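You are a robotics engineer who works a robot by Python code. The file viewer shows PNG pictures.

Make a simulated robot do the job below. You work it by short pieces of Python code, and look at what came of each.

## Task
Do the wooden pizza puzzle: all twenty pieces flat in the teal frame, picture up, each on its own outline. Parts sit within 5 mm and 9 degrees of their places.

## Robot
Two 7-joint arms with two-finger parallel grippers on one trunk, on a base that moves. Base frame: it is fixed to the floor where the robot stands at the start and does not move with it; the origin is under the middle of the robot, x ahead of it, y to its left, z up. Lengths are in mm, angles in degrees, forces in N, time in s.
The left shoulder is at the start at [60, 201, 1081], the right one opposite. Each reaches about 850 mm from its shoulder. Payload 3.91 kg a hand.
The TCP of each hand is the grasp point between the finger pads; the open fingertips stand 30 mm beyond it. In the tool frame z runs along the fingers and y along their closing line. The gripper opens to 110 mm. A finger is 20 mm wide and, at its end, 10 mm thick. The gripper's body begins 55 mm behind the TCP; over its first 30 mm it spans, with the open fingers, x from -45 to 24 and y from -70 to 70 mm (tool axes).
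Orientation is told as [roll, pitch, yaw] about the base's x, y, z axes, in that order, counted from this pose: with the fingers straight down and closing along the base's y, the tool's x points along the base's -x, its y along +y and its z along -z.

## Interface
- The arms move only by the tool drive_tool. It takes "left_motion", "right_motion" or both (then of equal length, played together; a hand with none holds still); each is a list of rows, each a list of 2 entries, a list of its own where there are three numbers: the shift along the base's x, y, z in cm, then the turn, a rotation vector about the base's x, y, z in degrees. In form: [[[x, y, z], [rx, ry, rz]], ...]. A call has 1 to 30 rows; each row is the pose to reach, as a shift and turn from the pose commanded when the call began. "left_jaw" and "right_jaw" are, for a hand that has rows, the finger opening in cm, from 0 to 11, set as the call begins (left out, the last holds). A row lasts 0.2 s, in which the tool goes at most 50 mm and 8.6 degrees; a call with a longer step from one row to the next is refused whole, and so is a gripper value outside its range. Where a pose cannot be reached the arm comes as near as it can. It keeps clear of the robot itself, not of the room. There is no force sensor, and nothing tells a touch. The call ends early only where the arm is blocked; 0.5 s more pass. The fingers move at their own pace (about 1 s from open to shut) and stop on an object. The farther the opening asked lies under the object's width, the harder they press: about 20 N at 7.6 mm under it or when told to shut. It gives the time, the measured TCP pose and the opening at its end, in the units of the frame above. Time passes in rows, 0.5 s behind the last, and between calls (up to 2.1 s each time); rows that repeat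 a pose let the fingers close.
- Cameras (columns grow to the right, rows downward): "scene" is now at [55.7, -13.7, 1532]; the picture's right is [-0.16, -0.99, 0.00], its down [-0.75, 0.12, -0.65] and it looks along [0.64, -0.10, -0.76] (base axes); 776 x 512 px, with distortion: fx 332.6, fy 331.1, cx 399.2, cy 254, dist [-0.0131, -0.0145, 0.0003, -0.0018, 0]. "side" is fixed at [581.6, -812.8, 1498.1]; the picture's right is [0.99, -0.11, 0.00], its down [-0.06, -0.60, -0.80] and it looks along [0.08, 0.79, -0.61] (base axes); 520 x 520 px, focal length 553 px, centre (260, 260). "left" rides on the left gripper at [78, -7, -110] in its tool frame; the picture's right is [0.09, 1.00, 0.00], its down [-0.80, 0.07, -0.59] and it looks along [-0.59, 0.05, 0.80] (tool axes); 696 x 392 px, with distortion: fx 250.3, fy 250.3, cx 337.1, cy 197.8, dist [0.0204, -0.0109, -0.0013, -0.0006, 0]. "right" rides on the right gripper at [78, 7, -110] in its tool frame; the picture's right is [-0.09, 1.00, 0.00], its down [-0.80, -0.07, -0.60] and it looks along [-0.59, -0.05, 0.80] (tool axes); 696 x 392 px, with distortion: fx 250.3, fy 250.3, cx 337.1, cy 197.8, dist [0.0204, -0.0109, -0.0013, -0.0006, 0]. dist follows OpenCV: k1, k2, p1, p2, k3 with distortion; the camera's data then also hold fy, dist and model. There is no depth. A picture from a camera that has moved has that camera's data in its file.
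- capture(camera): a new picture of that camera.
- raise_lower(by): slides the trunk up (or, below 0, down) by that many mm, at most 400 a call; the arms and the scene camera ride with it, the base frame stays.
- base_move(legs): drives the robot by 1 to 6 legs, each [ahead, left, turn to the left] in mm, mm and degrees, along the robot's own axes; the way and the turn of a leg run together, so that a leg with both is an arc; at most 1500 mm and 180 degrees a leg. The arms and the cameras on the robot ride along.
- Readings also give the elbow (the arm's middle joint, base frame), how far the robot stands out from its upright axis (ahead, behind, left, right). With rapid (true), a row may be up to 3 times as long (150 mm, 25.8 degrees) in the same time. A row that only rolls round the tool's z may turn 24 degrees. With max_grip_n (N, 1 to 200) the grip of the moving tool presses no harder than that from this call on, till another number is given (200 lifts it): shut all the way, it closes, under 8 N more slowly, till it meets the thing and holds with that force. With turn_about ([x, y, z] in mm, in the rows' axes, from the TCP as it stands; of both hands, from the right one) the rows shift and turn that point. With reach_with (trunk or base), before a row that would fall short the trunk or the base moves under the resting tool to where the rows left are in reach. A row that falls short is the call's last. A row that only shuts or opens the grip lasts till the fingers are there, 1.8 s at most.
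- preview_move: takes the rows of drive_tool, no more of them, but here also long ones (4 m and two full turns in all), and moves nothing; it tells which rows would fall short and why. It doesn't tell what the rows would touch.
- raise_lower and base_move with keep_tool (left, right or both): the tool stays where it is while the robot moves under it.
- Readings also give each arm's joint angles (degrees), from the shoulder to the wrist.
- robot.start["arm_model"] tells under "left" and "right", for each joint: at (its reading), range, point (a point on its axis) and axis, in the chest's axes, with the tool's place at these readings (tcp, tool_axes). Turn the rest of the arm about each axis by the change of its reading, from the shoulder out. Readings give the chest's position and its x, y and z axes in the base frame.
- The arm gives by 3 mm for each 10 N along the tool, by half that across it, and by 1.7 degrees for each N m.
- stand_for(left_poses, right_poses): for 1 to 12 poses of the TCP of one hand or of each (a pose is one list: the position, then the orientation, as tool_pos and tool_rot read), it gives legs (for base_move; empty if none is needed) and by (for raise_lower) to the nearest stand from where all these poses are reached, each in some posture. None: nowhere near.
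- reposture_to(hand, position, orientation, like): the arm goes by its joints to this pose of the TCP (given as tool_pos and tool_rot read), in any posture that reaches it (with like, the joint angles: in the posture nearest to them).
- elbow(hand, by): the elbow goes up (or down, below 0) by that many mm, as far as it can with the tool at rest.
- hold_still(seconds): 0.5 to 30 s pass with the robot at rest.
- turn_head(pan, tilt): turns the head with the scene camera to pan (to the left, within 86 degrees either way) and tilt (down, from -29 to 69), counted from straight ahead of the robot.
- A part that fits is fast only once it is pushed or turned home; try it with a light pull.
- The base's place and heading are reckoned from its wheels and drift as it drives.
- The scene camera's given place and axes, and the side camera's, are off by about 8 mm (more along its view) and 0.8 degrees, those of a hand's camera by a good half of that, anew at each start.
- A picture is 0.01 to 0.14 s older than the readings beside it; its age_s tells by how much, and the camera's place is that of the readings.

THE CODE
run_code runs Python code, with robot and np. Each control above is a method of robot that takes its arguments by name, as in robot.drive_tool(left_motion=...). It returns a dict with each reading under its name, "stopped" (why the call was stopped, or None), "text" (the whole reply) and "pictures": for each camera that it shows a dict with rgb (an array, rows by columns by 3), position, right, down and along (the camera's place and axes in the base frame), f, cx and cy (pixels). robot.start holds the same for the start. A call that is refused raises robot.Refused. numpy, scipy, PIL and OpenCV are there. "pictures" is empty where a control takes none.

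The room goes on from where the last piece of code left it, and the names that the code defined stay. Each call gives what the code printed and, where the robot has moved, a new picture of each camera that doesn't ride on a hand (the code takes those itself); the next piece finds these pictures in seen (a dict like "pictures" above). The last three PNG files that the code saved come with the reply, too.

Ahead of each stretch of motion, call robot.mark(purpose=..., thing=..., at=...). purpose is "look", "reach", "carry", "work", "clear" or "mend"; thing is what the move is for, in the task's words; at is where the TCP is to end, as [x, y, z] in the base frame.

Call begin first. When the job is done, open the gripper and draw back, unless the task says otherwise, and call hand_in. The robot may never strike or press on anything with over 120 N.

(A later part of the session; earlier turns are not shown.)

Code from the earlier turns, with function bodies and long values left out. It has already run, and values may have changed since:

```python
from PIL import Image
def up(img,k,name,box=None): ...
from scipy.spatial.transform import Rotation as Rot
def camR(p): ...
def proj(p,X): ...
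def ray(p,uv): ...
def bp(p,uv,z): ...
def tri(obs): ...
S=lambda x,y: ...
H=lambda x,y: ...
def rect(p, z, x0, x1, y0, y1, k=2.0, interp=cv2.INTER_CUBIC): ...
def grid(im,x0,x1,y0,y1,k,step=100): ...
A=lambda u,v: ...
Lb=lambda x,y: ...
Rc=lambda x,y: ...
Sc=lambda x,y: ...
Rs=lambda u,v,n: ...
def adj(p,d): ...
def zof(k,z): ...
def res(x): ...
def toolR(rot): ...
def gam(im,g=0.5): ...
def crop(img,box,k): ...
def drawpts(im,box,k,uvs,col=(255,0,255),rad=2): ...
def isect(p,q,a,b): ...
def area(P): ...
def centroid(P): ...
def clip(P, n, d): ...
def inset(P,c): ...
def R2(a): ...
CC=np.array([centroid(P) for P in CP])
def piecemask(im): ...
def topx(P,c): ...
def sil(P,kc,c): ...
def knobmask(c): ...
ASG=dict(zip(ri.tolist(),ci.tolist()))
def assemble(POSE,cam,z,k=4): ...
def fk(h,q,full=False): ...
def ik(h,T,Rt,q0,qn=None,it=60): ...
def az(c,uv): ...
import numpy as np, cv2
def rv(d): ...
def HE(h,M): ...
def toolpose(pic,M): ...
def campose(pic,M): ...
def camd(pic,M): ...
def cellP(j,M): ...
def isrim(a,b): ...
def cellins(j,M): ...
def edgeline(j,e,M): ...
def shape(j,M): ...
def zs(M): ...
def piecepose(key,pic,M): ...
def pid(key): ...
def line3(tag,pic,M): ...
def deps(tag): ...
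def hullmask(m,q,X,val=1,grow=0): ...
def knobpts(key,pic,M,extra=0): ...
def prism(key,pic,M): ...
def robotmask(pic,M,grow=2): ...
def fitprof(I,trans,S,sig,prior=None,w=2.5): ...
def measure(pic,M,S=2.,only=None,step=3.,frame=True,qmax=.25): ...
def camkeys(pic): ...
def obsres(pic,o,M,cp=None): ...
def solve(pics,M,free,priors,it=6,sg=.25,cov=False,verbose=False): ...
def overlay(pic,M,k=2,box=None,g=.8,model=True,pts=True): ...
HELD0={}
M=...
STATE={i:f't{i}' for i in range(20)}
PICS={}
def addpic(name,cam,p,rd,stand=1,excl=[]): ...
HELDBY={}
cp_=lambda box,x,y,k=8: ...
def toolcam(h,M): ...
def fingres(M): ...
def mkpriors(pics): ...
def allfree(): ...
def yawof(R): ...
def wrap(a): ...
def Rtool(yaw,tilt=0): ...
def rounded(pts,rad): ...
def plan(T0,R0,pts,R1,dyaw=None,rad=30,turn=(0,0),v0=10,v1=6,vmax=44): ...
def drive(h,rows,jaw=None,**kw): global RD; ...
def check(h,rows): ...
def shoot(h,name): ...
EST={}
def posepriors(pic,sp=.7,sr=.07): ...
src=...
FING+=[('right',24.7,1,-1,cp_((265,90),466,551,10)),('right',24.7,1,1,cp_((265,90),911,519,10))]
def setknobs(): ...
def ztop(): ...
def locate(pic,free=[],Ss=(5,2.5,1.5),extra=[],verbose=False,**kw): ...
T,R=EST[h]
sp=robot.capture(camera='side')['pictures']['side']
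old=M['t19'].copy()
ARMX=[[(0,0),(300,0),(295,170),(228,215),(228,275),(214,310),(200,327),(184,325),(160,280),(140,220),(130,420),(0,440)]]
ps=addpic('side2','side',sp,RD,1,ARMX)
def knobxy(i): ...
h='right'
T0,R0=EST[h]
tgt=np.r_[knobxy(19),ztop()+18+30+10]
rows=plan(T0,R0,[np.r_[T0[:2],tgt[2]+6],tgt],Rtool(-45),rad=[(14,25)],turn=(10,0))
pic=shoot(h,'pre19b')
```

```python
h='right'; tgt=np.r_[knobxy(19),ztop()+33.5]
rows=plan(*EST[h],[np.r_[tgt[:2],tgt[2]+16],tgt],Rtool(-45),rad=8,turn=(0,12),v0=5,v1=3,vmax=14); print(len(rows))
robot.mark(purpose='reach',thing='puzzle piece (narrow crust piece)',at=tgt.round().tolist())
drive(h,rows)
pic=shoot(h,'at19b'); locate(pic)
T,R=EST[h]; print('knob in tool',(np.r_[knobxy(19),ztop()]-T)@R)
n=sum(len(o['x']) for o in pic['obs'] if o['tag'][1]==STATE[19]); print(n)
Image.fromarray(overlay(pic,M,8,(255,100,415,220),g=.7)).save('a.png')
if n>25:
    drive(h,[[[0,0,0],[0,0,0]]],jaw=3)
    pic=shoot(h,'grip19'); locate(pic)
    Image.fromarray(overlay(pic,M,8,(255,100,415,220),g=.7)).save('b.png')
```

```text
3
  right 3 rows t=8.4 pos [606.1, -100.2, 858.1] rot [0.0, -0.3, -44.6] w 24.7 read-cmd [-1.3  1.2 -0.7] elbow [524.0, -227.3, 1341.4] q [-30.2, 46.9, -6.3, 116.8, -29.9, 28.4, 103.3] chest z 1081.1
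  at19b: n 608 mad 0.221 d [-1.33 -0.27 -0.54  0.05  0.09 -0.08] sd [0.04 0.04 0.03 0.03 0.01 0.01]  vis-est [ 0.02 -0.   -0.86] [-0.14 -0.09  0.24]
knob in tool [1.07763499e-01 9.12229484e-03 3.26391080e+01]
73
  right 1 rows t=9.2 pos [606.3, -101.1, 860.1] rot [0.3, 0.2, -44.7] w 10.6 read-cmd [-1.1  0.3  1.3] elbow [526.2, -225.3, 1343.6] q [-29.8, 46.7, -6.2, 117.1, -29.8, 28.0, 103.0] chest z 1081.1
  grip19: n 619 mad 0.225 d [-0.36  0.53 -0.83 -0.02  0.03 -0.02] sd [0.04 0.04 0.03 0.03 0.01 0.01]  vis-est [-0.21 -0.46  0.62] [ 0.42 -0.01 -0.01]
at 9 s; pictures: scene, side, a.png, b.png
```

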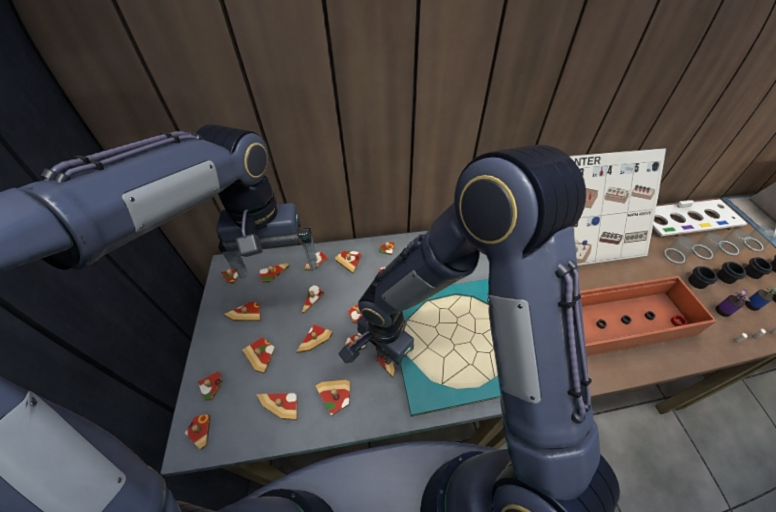

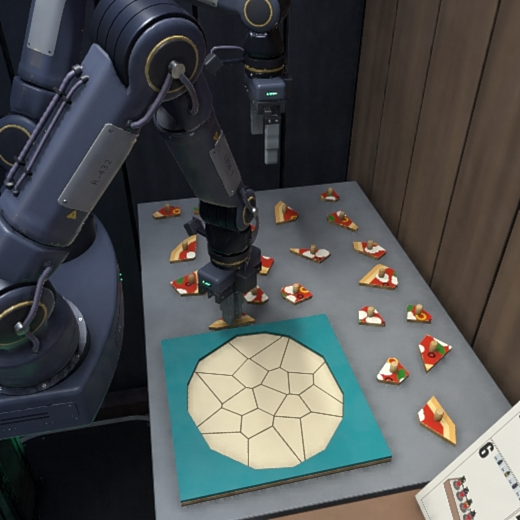

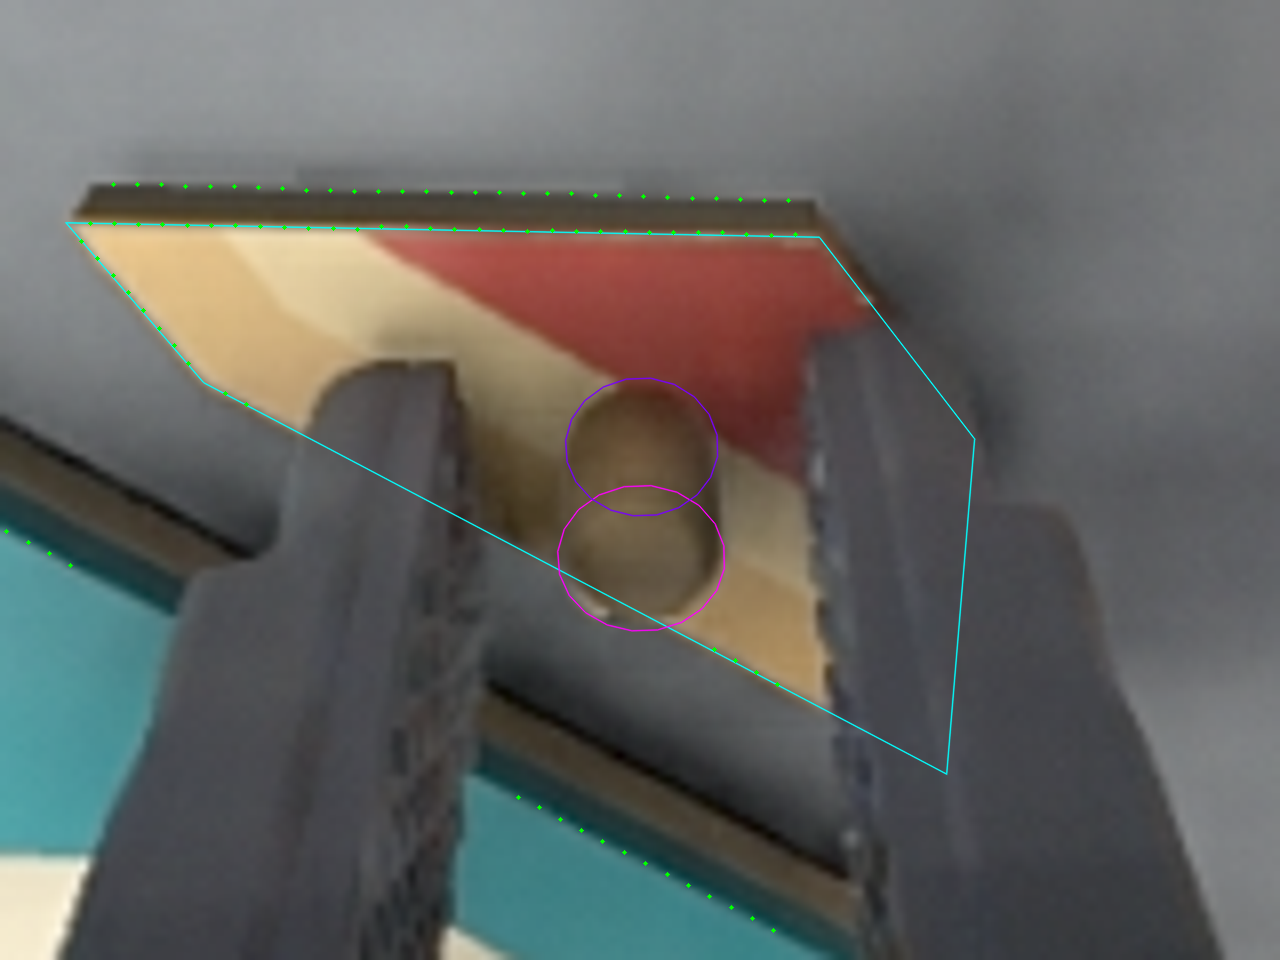

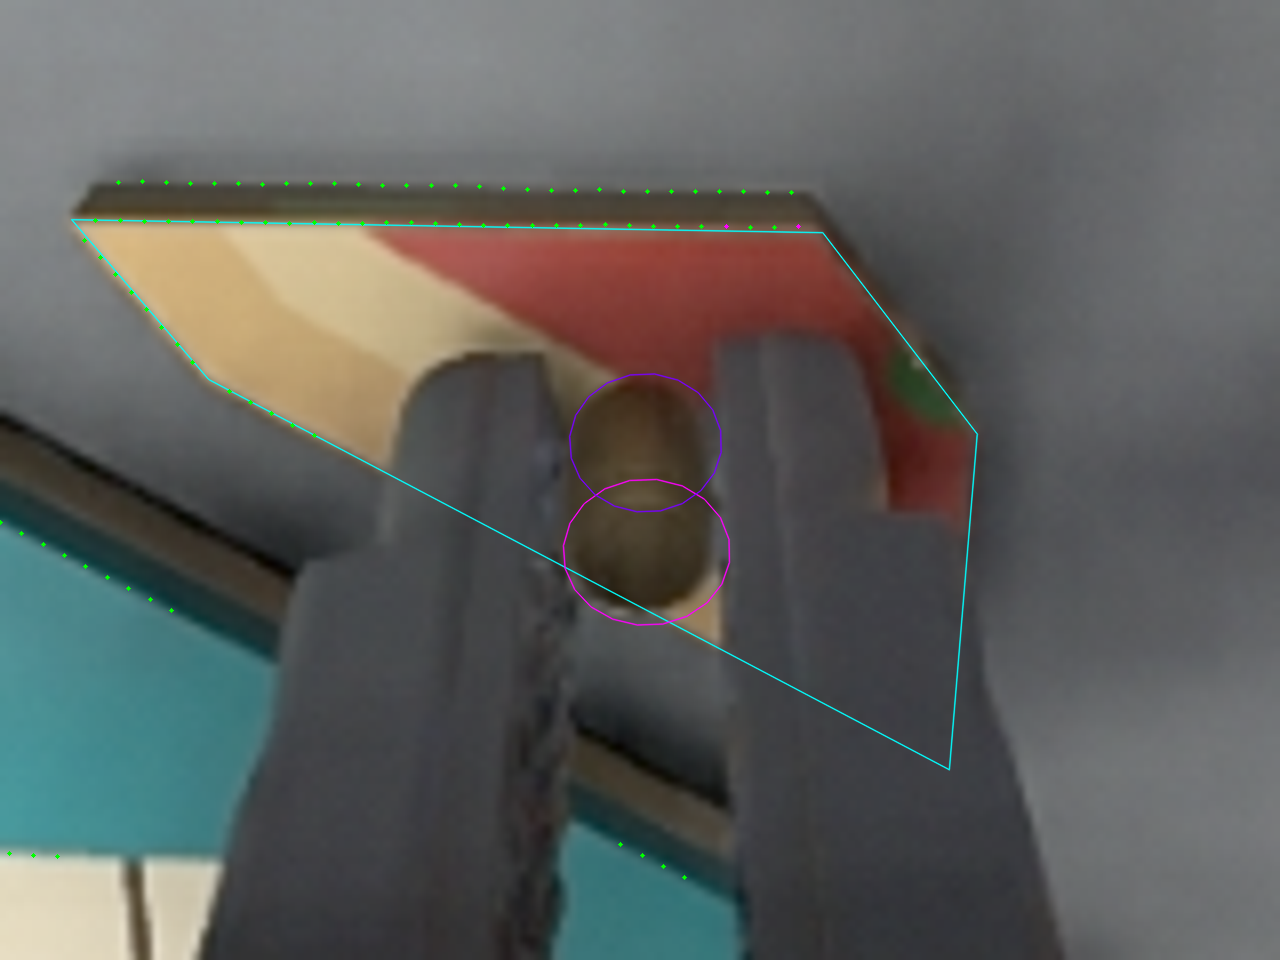

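```python
def hold(pic,i):
    """turn piece i into a held piece, from the picture at the grip"""
    h=pic['cam']; key=f'h{i}'
    while key in M: key+='_x'
    T,R=toolpose(pic,M); Tp,Rp=piecepose(STATE[i],pic,M); HELD0[key]=R.T@Rp; M[key]=np.r_[(Tp-T)@R,0,0,0]; HELDBY[key]=h; z0=Tp[2]
    pic['keys']=[key if k==STATE[i] else k for k in pic['keys']]; STATE[i]=key; v=M[key].copy()
    def f(M):
        Tq,Rq=piecepose(key,pic,M); return np.r_[(Tq[2]-z0)/.1,Rq[:2,2]/np.radians(.2),(M[key]-v)/2]
    sd=locate(pic,[key],Ss=(2.5,1.5),extra=[([key,'d_'+pic['name']],f)]); pic['onfloor']=(key,z0)
    print('  held',M[key].round(2),'change',(M[key]-v).round(2),'sd',sd[key].round(2),'n',sum(len(o['x']) for o in pic['obs'] if o['tag'][1]==key)); return key
FING+=[('right',10.6,1,-1,cp_((255,100),543,353,8)),('right',10.6,1,1,cp_((255,100),714,340,8))]
pic=PICS['grip19']; hold(pic,19)
def bundle(names,remeasure=True,free=None,it=4,extra=[]):
    pl=[PICS[n] for n in names]
    if remeasure:
        for p_ in pl: p_['obs']=measure(p_,M,S=1.5)
    fr=[k for k in M if k[0] not in 'kh' or k[:2]=='he'] if free is None else free
    used={k for p_ in pl for k in p_['keys']}
    fr=[k for k in fr if not(k[:2]=='d_' and k[2:] not in names) and not(k[0] in 'tf' and k[1].isdigit() and k not in used)]
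    sv=[[o for o in p_['obs']] for p_ in pl]
    for p_ in pl: p_['obs']=[o for o in p_['obs'] if o['tag'][0] not in 'PQ' or o['tag'][1][0]!='h']
    sd=solve(pl,M,fr,mkpriors(pl)+extra,it=it,cov=True,verbose=True)
    for p_,o in zip(pl,sv): p_['obs']=o
    for k in ['z','ins','he_left','he_right','fing']: print(k,M[k].round(2),sd[k].round(2) if k in sd else '')
    setknobs(); return sd
BN=['side0','scene0','left0','right0','scene1','left1','right1','pre19','at19','pre19b','at19b']
bundle(BN)
for n in ['side0','side2','pre19b','at19b']:
    p_=PICS[n]; print(n,[(o['tag'][1:],np.median(obsres(p_,o,M)).round(2)) for o in p_['obs'] if o['tag'][1][0]=='F'],1.48*np.median(np.abs(np.concatenate([obsres(p_,o,M) for o in p_['obs']]))))
print(fingres(M).round(1))
for n in ['pre19','at19','pre19b','at19b']: print(n,(toolpose(PICS[n],M)[0]-PICS[n]['cmd'][0]).round(2),Rot.from_matrix(toolpose(PICS[n],M)[1]@PICS[n]['cmd'][1].T).as_rotvec(degrees=True).round(2),M['d_'+n].round(2))
```

```text
grip19: n 619 mad 0.203 d [-0.4   0.53 -0.82 -0.01  0.03 -0.02] sd [0.04 0.05 0.03 0.03 0.01 0.01]  vis-est [-0.25 -0.47  0.63] [ 0.43 -0.01 -0.01]
  held [ 6.000e-02 -9.900e-01  3.326e+01  1.000e-02 -1.000e-02 -2.400e-01] change [ 0.22 -0.19  0.01  0.01 -0.01 -0.24] sd [0.09 0.16 0.11 0.2  0.19 0.23] n 72
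n 6855 mad px 0.136 last step 0.069
z [819.54   7.65   9.18  14.14] [0.76 0.04 0.11 0.12]
ins [0.51 0.48] [0.03 0.08]
he_left [-0.62 -2.62  6.19 -0.2  -0.09  0.21] [0.34 0.25 0.58 0.05 0.06 0.08]
he_right [-7.22 -0.46  2.42 -0.31  0.04 -0.31] [0.29 0.18 0.59 0.03 0.04 0.08]
fing [ 9.6   0.85 29.99] [0.11 0.16 0.3 ]
side0 [(('F0', 'F1'), np.float64(-0.16)), (('F1', 'F2'), np.float64(-0.43)), (('F2', 'F3'), np.float64(-0.12)), (('F3', 'F0'), np.float64(0.36))] 0.1784986635507383
side2 [(('F0', 'F1'), np.float64(-0.15)), (('F1', 'F2'), np.float64(-0.42)), (('F2', 'F3'), np.float64(-0.13)), (('F3', 'F0'), np.float64(0.38))] 0.1698633980717521
pre19b [(('F0', 'F1'), np.float64(0.14)), (('F3', 'F0'), np.float64(-0.01))] 0.13684952125808755
at19b [(('F0', 'F1'), np.float64(0.09)), (('F3', 'F0'), np.float64(-0.06))] 0.13938097175095368
[-0.   0.6  0.2  0.4  0.4 -0.8 -0.5 -0.5 -0.8 -0.7  0.1 -1.4 -0.1  0.5
  0.3  1.1 -0.4  0.2  0.2 -0.4  0.8  0.3 -0.2  0.3]
pre19 [-0.34  0.38  1.63] [ 0.14 -0.15 -0.09] [ 0.52 -0.73 -0.69 -0.   -0.11 -0.01]
at19 [-1.21 -0.14  1.66] [-0.01  0.14  0.15] [ 0.32  0.08 -0.16  0.02  0.01  0.02]
pre19b [-1.7   0.64  1.52] [-0.11 -0.05 -0.11] [ 0.04 -0.09 -0.59 -0.01 -0.   -0.02]
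at19b [-1.73  0.68  0.79] [-0.29 -0.15  0.12] [-1.14 -0.29 -0.08  0.02  0.06 -0.05]
at 9 s; pictures: none, as the robot has not moved
```

```python
def refit_grip(pic,i):
    key=STATE[i]; v=M[key].copy(); z0=ztop()
    def f(M):
        Tq,Rq=piecepose(key,pic,M); return np.r_[(Tq[2]-z0)/.1,Rq[:2,2]/np.radians(.2),(M[key]-v)/2]
    locate(pic,[key],Ss=(1.5,1.5),extra=[([key,'d_'+pic['name']],f)]); print('  held',M[key].round(2))
refit_grip(PICS['grip19'],19)
def toolfor(i,xy,ang,lift):
    """tool pose that puts the held piece i at xy, turned by ang, its underside lift above the floor"""
    key=STATE[i]; p=M[key]; Rh=rv(p[3:6])@HELD0[key]; R=rv([0,0,ang])@Rh.T; Z=zs(M)
    return np.r_[xy,Z['floor']+Z['th']+lift]-R@p[:3],R
def heldnow(i,h):
    key=STATE[i]; p=M[key]; T,R=EST[h]; Tp=T+R@p[:3]; Rp=R@rv(p[3:6])@HELD0[key]; Z=zs(M)
    return np.r_[Tp[:2]-CC[ASG[i]],Tp[2]-Z['floor']-Z['th']],Rot.from_matrix(Rp).as_rotvec(degrees=True)
def inhand(pic,i,floor=False):
    old=STATE[i]; key=old+'_'; M[key]=M[old].copy(); HELD0[key]=HELD0[old]; HELDBY[key]=HELDBY[old]; STATE[i]=key
    pic['keys']=[key if k==old else k for k in pic['keys']]; v=M[key].copy()
    sd=locate(pic,[key],Ss=(4,2,1.5),extra=[([key],lambda M:(M[key]-v)/[.5,.5,.1,.2,.2,1.])])
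    e,a=heldnow(i,pic['cam']); print('  in hand change',(M[key]-v).round(2),'sd',sd[key].round(2),'n',sum(len(o['x']) for o in pic['obs'] if o['tag'][1]==key),'| off its place',e.round(2),a.round(2)); return e,a
h='right'; i=19; j=ASG[i]; T0,R0=EST[h]; T1,R1=toolfor(i,CC[j],0,11); zc=ztop()+33+54
rows=plan(T0,R0,[np.r_[T0[:2],zc],np.r_[T1[:2],zc],T1],R1,rad=[(22,35),(30,15)],turn=(25,15),v0=6,v1=3); print(len(rows),yawof(R1)); check(h,rows)
robot.mark(purpose='carry',thing='puzzle piece (narrow crust piece) to its outline',at=(T1-[0,0,11]).round().tolist())
drive(h,rows)
pic=shoot(h,'hov19'); inhand(pic,19)
Image.fromarray(overlay(pic,M,2)).save('a.png'); Image.fromarray(overlay(pic,M,7,(245,90,435,225),g=.7)).save('b.png')
```

```text
grip19: n 614 mad 0.139 d [-0.23  0.48 -0.35 -0.02  0.01  0.01] sd [0.04 0.04 0.03 0.03 0.01 0.01]  vis-est [-0.08 -0.52  1.09] [ 0.42 -0.03  0.02]
  held [ 5.200e-01 -1.100e+00  3.301e+01  2.000e-02  1.000e-02 -3.400e-01]
15 47.21440770336144
  right 15 rows t=12.7 pos [744.6, -257.1, 880.4] rot [0.3, 0.0, 47.0] w 10.6 read-cmd [0.5 1.6 1.4] elbow [554.0, -394.9, 1293.4] q [13.0, 43.2, 15.7, 97.9, -42.9, 48.2, -11.7] chest z 1079.6
  hov19: n 1031 mad 0.339 d [-0.75 -0.55 -0.16 -0.13  0.2   0.09] sd [0.03 0.03 0.03 0.01 0.02 0.01]  vis-est [ 1.48  0.09 -0.15] [-0.02  0.13 -0.15]
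  in hand change [-0.03 -0.17  0.01 -0.03  0.04  0.13] sd [0.12 0.13 0.1  0.2  0.2  0.26] n 54 | off its place [ 1.55 -0.02 10.84] [-0.02  0.18 -0.28]
at 13 s; pictures: scene, side, a.png, b.png
```

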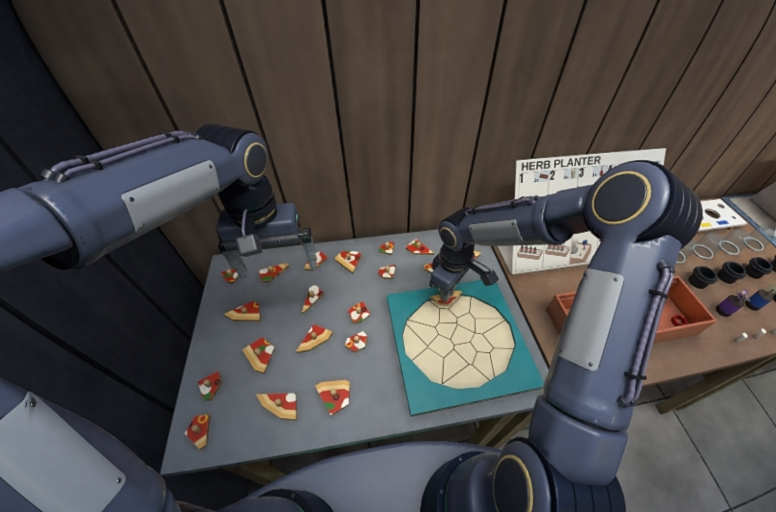

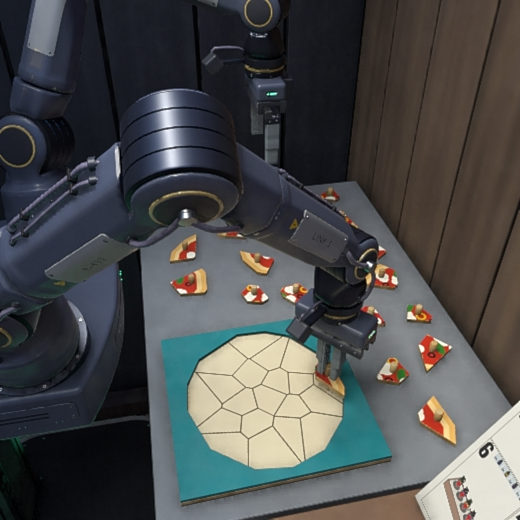

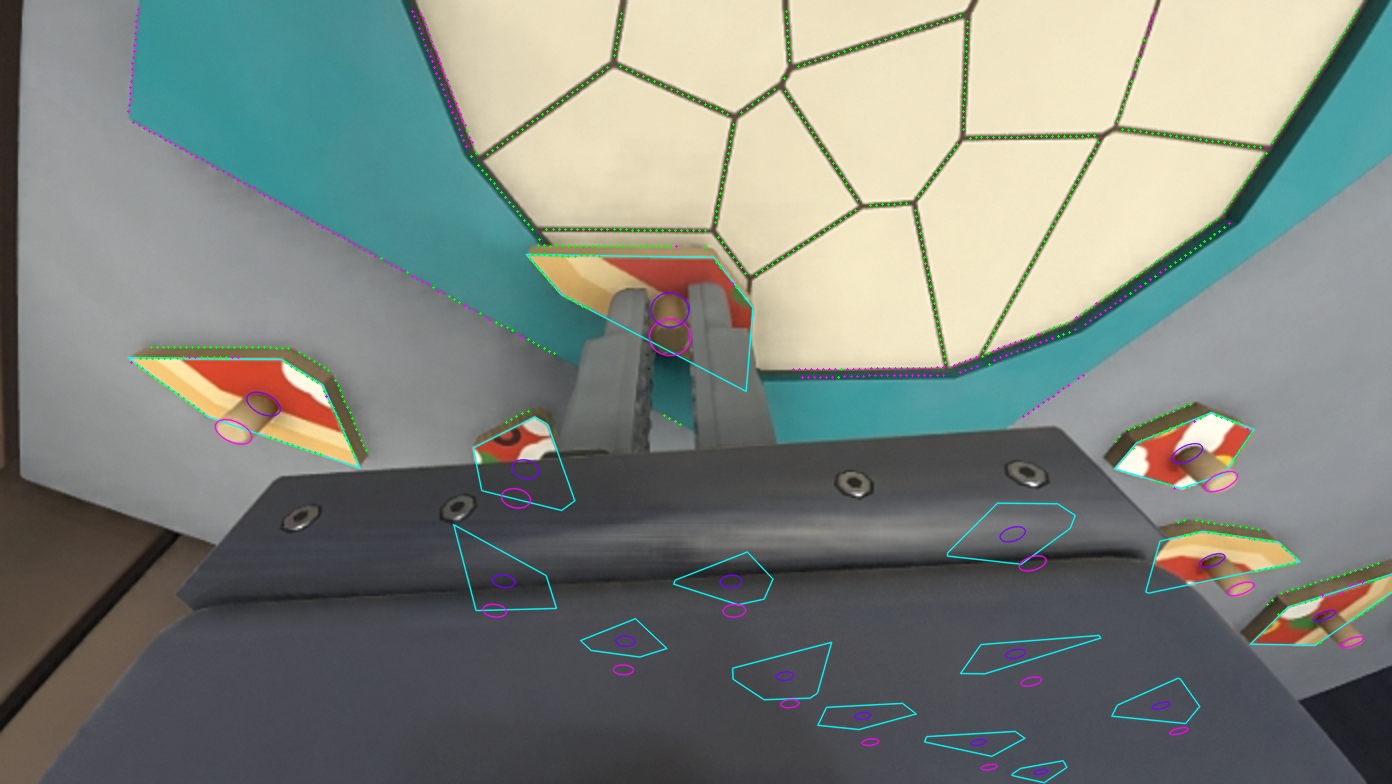

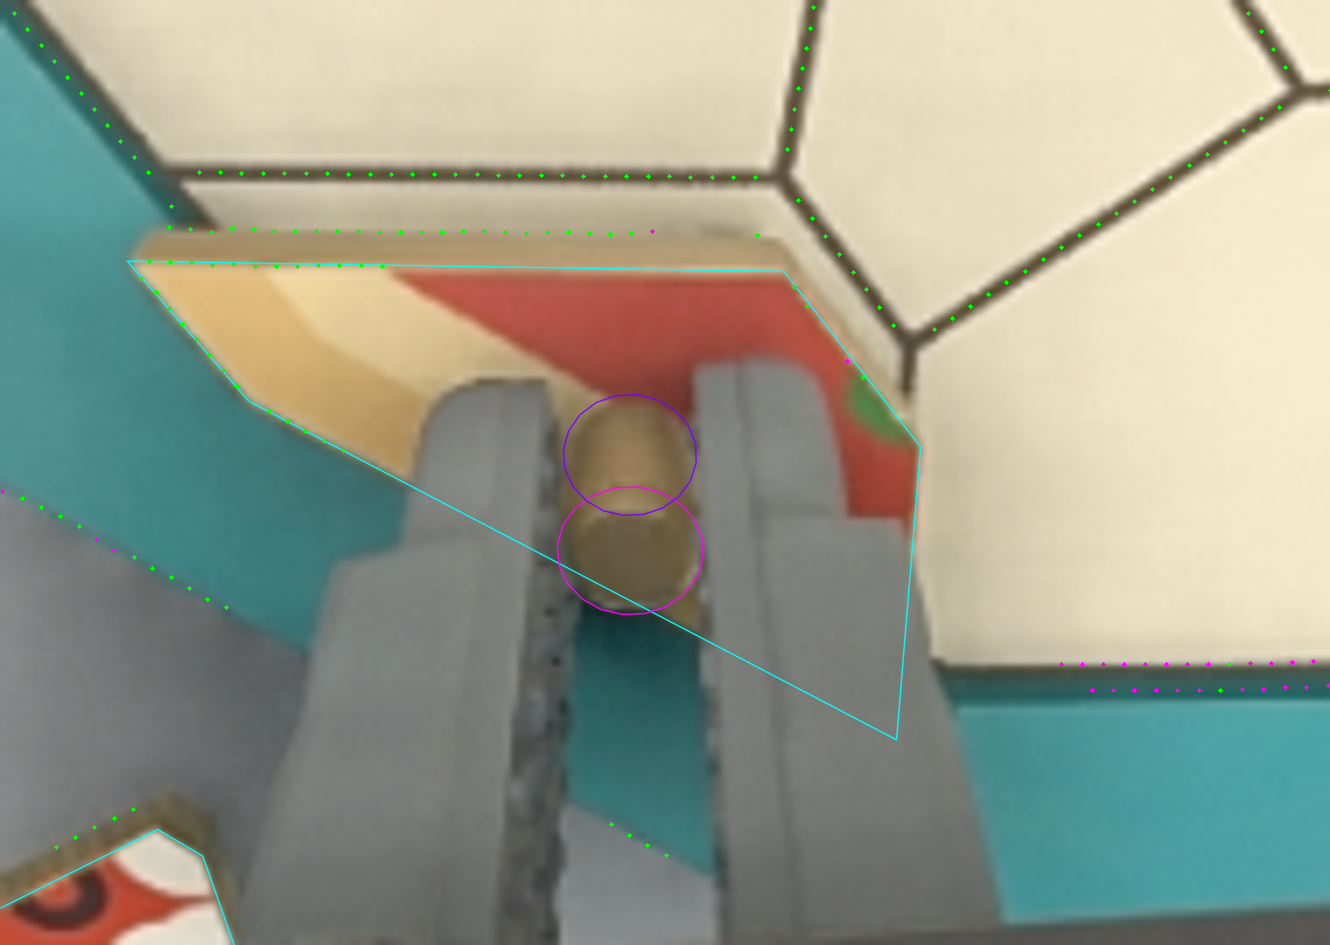

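```python
pic=PICS['hov19']; img=pic['p']['rgb']
Image.fromarray(np.vstack([np.hstack([crop(gam(img,.6),(440,150,510,200),10),crop(gam(img,.6),(200,40,270,90),10)]),np.hstack([crop(gam(img,.6),(590,60,660,110),10),crop(gam(PICS['at19b']['p']['rgb'],.6),(130,190,200,240),10)])])).save('a.png')
q=camd(pic,M); Z=zs(M)
import matplotlib; matplotlib.use('Agg'); import matplotlib.pyplot as plt
fig,ax=plt.subplots(2,3,figsize=(15,9)); ax=ax.ravel()
for a_,(ka,kb,t0,t1) in zip(ax,[('R12','R0',.2,.7),('R11','R12',.2,.8),('R10','R11',.3,.9),('R1','R2',.5,.95),('R2','R3',.1,.5),('c','d',.2,.8)]):
    A_,B_=M['v_'+ka],M['v_'+kb]; o=np.array([(B_-A_)[1],-(B_-A_)[0]]); o/=np.linalg.norm(o); s_=np.arange(-5,11,.1); ts=np.linspace(t0,t1,40)
    X=(A_+(B_-A_)*ts[:,None])[:,None]+s_[None,:,None]*o; uv=proj(q,np.concatenate([X,np.full(X.shape[:2]+(1,),Z['floor'])],-1)).astype(np.float32)
    I=cv2.remap(img.astype(np.float32),uv[...,0],uv[...,1],cv2.INTER_CUBIC).mean(0)
    for ch,c in enumerate('rgb'): a_.plot(s_,I[:,ch],c)
    mid=A_+(B_-A_)*(t0+t1)/2; top=bp(q,proj(q,np.r_[mid,Z['rim']]),Z['floor'])[:2]; a_.axvline((top-mid)@o); a_.axvline(0,color='k'); a_.set_title(ka+kb); a_.grid()
plt.tight_layout(); plt.savefig('b.png',dpi=90)
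```

```text
Traceback (most recent call last):
  File "code26", line 5, in <module>
    import matplotlib; matplotlib.use('Agg'); import matplotlib.pyplot as plt
    ^^^^^^^^^^^^^^^^^
ModuleNotFoundError: No module named 'matplotlib'
at 13 s; pictures: a.png
```

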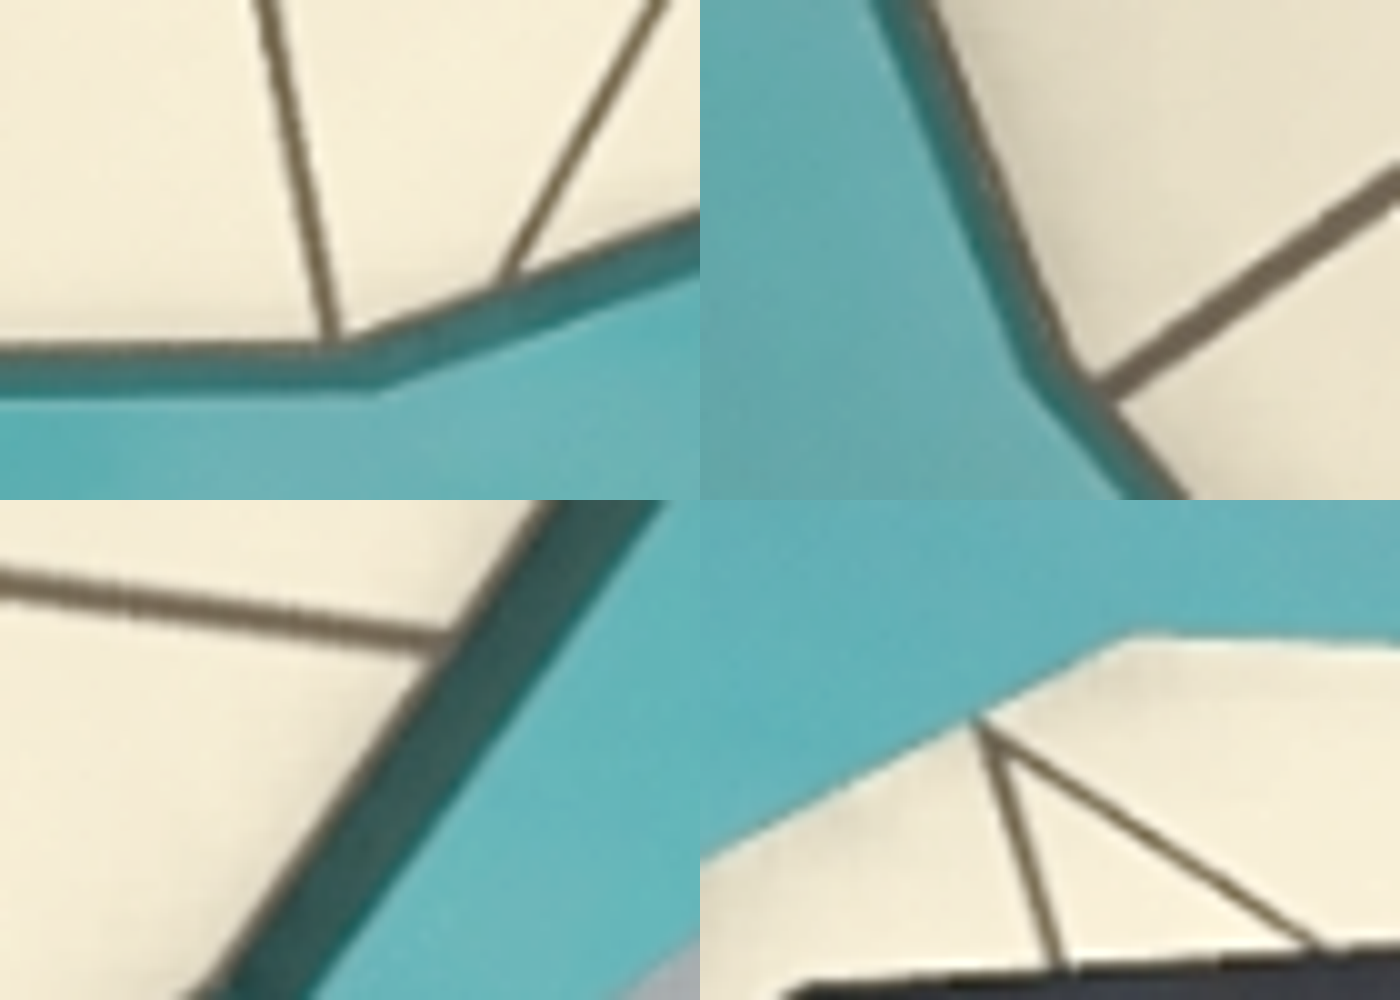

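```python
src=src.replace("    if tag[0]=='W': return np.r_[M['v_'+tag[1]],Z['floor']],np.r_[M['v_'+tag[2]],Z['floor']]",
"""    if tag[0]=='W':
        a,b=M['v_'+tag[1]],M['v_'+tag[2]]; d=(b-a)/np.linalg.norm(b-a); n=np.array([d[1],-d[0]])*M['wo'][0]
        return np.r_[a+n,Z['floor']],np.r_[b+n,Z['floor']]""")
src=src.replace("if tag[0] in 'LRW': return ['z',","if tag[0] in 'LRW': return ['z','wo',")
src=src.replace("run(tag,A_,B_,occR,np.array([0,0,Z['floor']-Z['rim']]),np.array([15.,35,32]),outward=o)","run(tag,A_,B_,occR,np.array([0,0,Z['floor']-Z['rim']])+o*M['wo'][0],np.array([45.,55,45]),outward=o)")
src=src.replace("run(tag,A_,B_,occR,np.array([0,0,Z['rim']-Z['floor']]),None,outward=o)","run(tag,A_,B_,occR,np.array([0,0,Z['rim']-Z['floor']])-o*M['wo'][0],None,outward=o)")
src=src.replace("if t2>.15: tr=[0.,t2] if t2<7 else [0.]; pri=prior if t2<7 else None","""if 3.4>t2>.15: tr=[0.,t2]; pri=prior
                elif t2>=3.4: w_=min(2.5,t2-1.4)""")
src=src.replace("t2=0; w_=2.2","w_=min(2.5,-t2-1.3); t2=0")
exec(src); M['wo']=np.array([1.3]); LW=1.4
# sign check: R polygon order and the inward normal
a,b=line3(('W','R0','R1'),None,M); print(np.linalg.norm((a+b)[:2]/2-CC.mean(0)),np.linalg.norm((M['v_R0']+M['v_R1'])/2-CC.mean(0)))
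for n in ['side0','scene0','scene1']: PICS[n]['sg']=1.5
BN+=['hov19']
for rep in range(3): sd=bundle(BN); print('wo',M['wo'],sd['wo'])
pic=PICS['hov19']
for o in pic['obs']:
    r=obsres(pic,o,M)
    if o['tag'][0] in 'RW': print(o['tag'],len(r),np.median(r).round(2),r.std().round(2),end='; ')
Image.fromarray(overlay(pic,M,2,model=False)).save('a.png')
print([np.linalg.norm(M[f'v_F{i}']-M[f'v_F{(i+1)%4}']).round(2) for i in range(4)])
```

```text
109.79546373000832 111.09378275926237
n 7739 mad px 0.115 last step 0.031
z [819.72   7.68   9.14  14.67] [0.67 0.03 0.09 0.09]
ins [0.51 1.  ] [0.03 0.07]
he_left [-0.47 -2.66  6.16 -0.2  -0.13  0.18] [0.33 0.25 0.57 0.05 0.06 0.08]
he_right [-7.15 -0.45  2.26 -0.31  0.05 -0.33] [0.27 0.17 0.57 0.03 0.04 0.08]
fing [ 9.61  0.89 29.99] [0.11 0.16 0.3 ]
wo [1.18157197] [0.06973415]
n 8035 mad px 0.116 last step 0.032
z [819.7    7.68   9.13  14.78] [0.67 0.03 0.09 0.09]
ins [0.51 1.02] [0.03 0.07]
he_left [-0.48 -2.67  6.17 -0.2  -0.13  0.18] [0.33 0.25 0.57 0.05 0.06 0.08]
he_right [-7.14 -0.44  2.28 -0.31  0.04 -0.34] [0.27 0.17 0.57 0.03 0.04 0.08]
fing [ 9.61  0.89 29.99] [0.11 0.16 0.3 ]
wo [1.17108497] [0.05006321]
n 8037 mad px 0.116 last step 0.031
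z [819.7    7.68   9.12  14.78] [0.67 0.03 0.09 0.09]
ins [0.52 1.03] [0.03 0.07]
he_left [-0.48 -2.66  6.18 -0.2  -0.13  0.18] [0.33 0.25 0.57 0.05 0.06 0.08]
he_right [-7.14 -0.44  2.28 -0.31  0.04 -0.34] [0.27 0.17 0.57 0.03 0.04 0.08]
fing [ 9.61  0.89 29.99] [0.11 0.16 0.3 ]
wo [1.17154409] [0.04949246]
('R', 'R1', 'R2') 18 0.13 0.04; ('W', 'R1', 'R2') 20 -0.13 0.36; ('R', 'R2', 'R3') 26 0.0 0.04; ('W', 'R2', 'R3') 25 0.06 0.12; ('R', 'R9', 'R10') 42 -0.03 0.05; ('W', 'R9', 'R10') 40 0.03 0.08; ('R', 'R10', 'R11') 31 0.09 0.03; ('W', 'R10', 'R11') 30 0.09 0.06; ('R', 'R11', 'R12') 21 0.04 0.06; ('W', 'R11', 'R12') 20 0.03 0.16; ('R', 'R12', 'R0') 26 0.12 0.06; ('W', 'R12', 'R0') 25 -0.01 0.11; ('R', 'F1', 'F2') 18 0.01 0.05; ('R', 'F2', 'F3') 84 0.07 0.18; ('R', 'F3', 'F0') 74 0.28 0.12; [np.float64(289.39), np.float64(289.49), np.float64(289.59), np.float64(289.43)]
at 13 s; pictures: a.png
```

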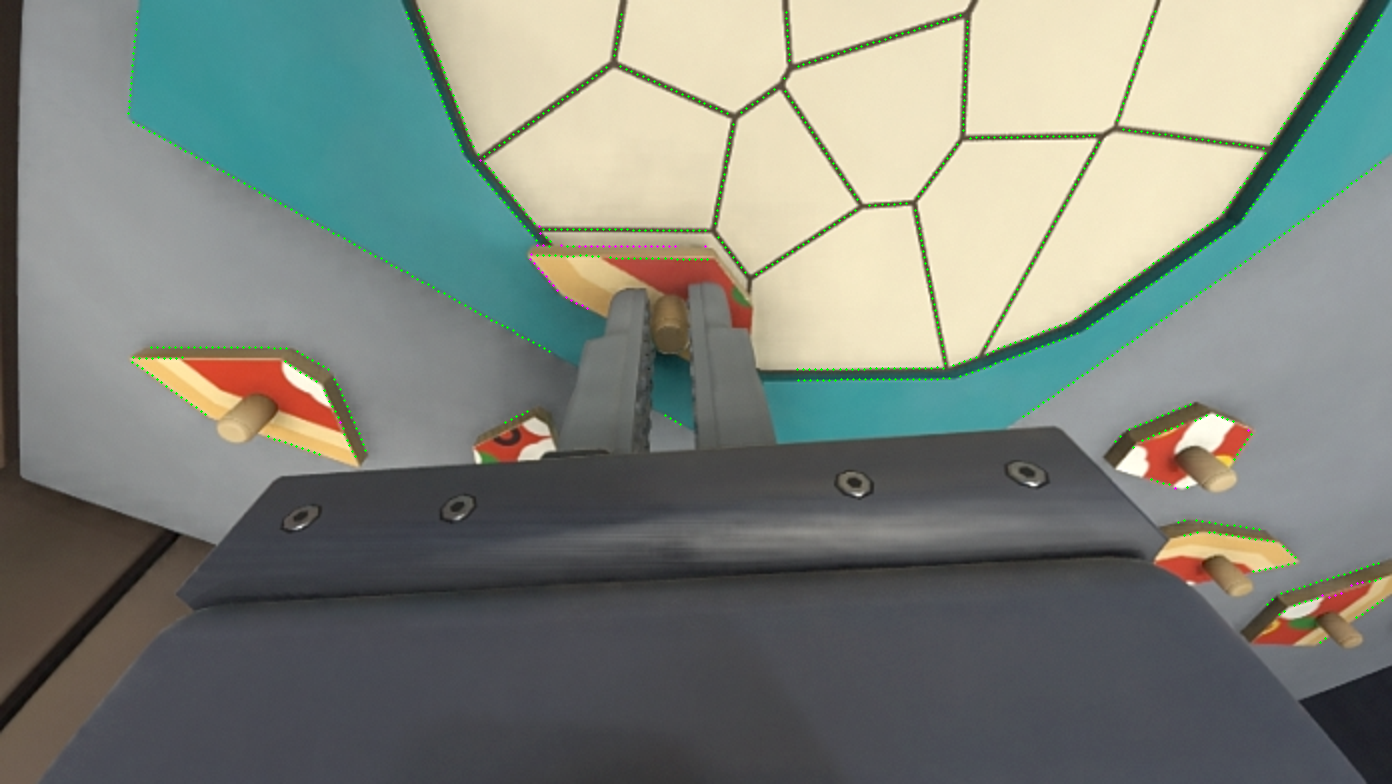

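```python
STATE[19]='h19'; refit_grip(PICS['grip19'],19)
pic=PICS['hov19']; pic['keys']=[('h19' if k=='h19_' else k) for k in pic['keys']]; inhand(pic,19)
h='right';i=19;j=ASG[i]; T0,R0=EST[h]
def rowsto(h,poses):
    T0,R0=EST[h]; return [[((T-T0)/10).round(4).tolist(),Rot.from_matrix(R@R0.T).as_rotvec(degrees=True).round(3).tolist()] for T,R in poses]
u=np.array([-1.,0])
rows=rowsto(h,[toolfor(i,CC[j]+.8*u,0,8.5),toolfor(i,CC[j]+.8*u,0,5),toolfor(i,CC[j]+.4*u,0,2),toolfor(i,CC[j],0,0)]); print(rows)
drive(h,rows)
pic=shoot(h,'set19'); inhand(pic,19)
Image.fromarray(overlay(pic,M,7,(245,90,435,225),g=.7)).save('b.png')
```

```text
grip19: n 615 mad 0.127 d [-0.12  0.56 -0.22 -0.01  0.01 -0.01] sd [0.04 0.04 0.03 0.03 0.01 0.01]  vis-est [ 0.03 -0.44  1.22] [ 0.42 -0.03 -0.  ]
  held [ 9.100e-01 -7.200e-01  3.296e+01  1.000e-02 -1.000e-02 -3.800e-01]
  hov19: n 1165 mad 0.099 d [-0.67 -0.33 -0.35 -0.04 -0.02  0.07] sd [0.03 0.02 0.03 0.01 0.02 0.01]  vis-est [ 1.56  0.31 -0.33] [ 0.07 -0.09 -0.17]
  in hand change [-0.41 -0.24  0.   -0.04  0.11  0.78] sd [0.1  0.13 0.1  0.2  0.19 0.23] n 68 | off its place [ 1.52  0.46 10.59] [ 0.04  0.01 -0.91]
[[[-0.2337, -0.0436, -0.2092], [-0.04, -0.007, 0.911]], [[-0.2337, -0.0436, -0.5592], [-0.04, -0.007, 0.911]], [[-0.1937, -0.0436, -0.8592], [-0.04, -0.007, 0.911]], [[-0.1537, -0.0436, -1.0592], [-0.04, -0.007, 0.911]]]
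  right 4 rows t=13.8 pos [741.6, -257.6, 870.6] rot [0.2, 0.1, 48.1] w 10.6 read-cmd [-1.   1.5  2.2] elbow [559.8, -397.8, 1286.2] q [14.0, 44.7, 16.4, 98.3, -45.0, 47.3, -11.2] chest z 1080.8
  set19: n 1086 mad 0.101 d [ 0.38 -0.03 -0.69  0.05  0.01 -0.03] sd [0.02 0.02 0.02 0.01 0.02 0.01]  vis-est [-0.47  0.19 -0.05] [0.03 0.1  0.09]
  in hand change [ 0.94  0.55  0.02  0.01  0.07 -1.77] sd [0.1  0.13 0.1  0.2  0.2  0.22] n 50 | off its place [-1.56 -0.12 -0.06] [-0.02  0.13  1.86]
at 14 s; pictures: scene, side, b.png
```

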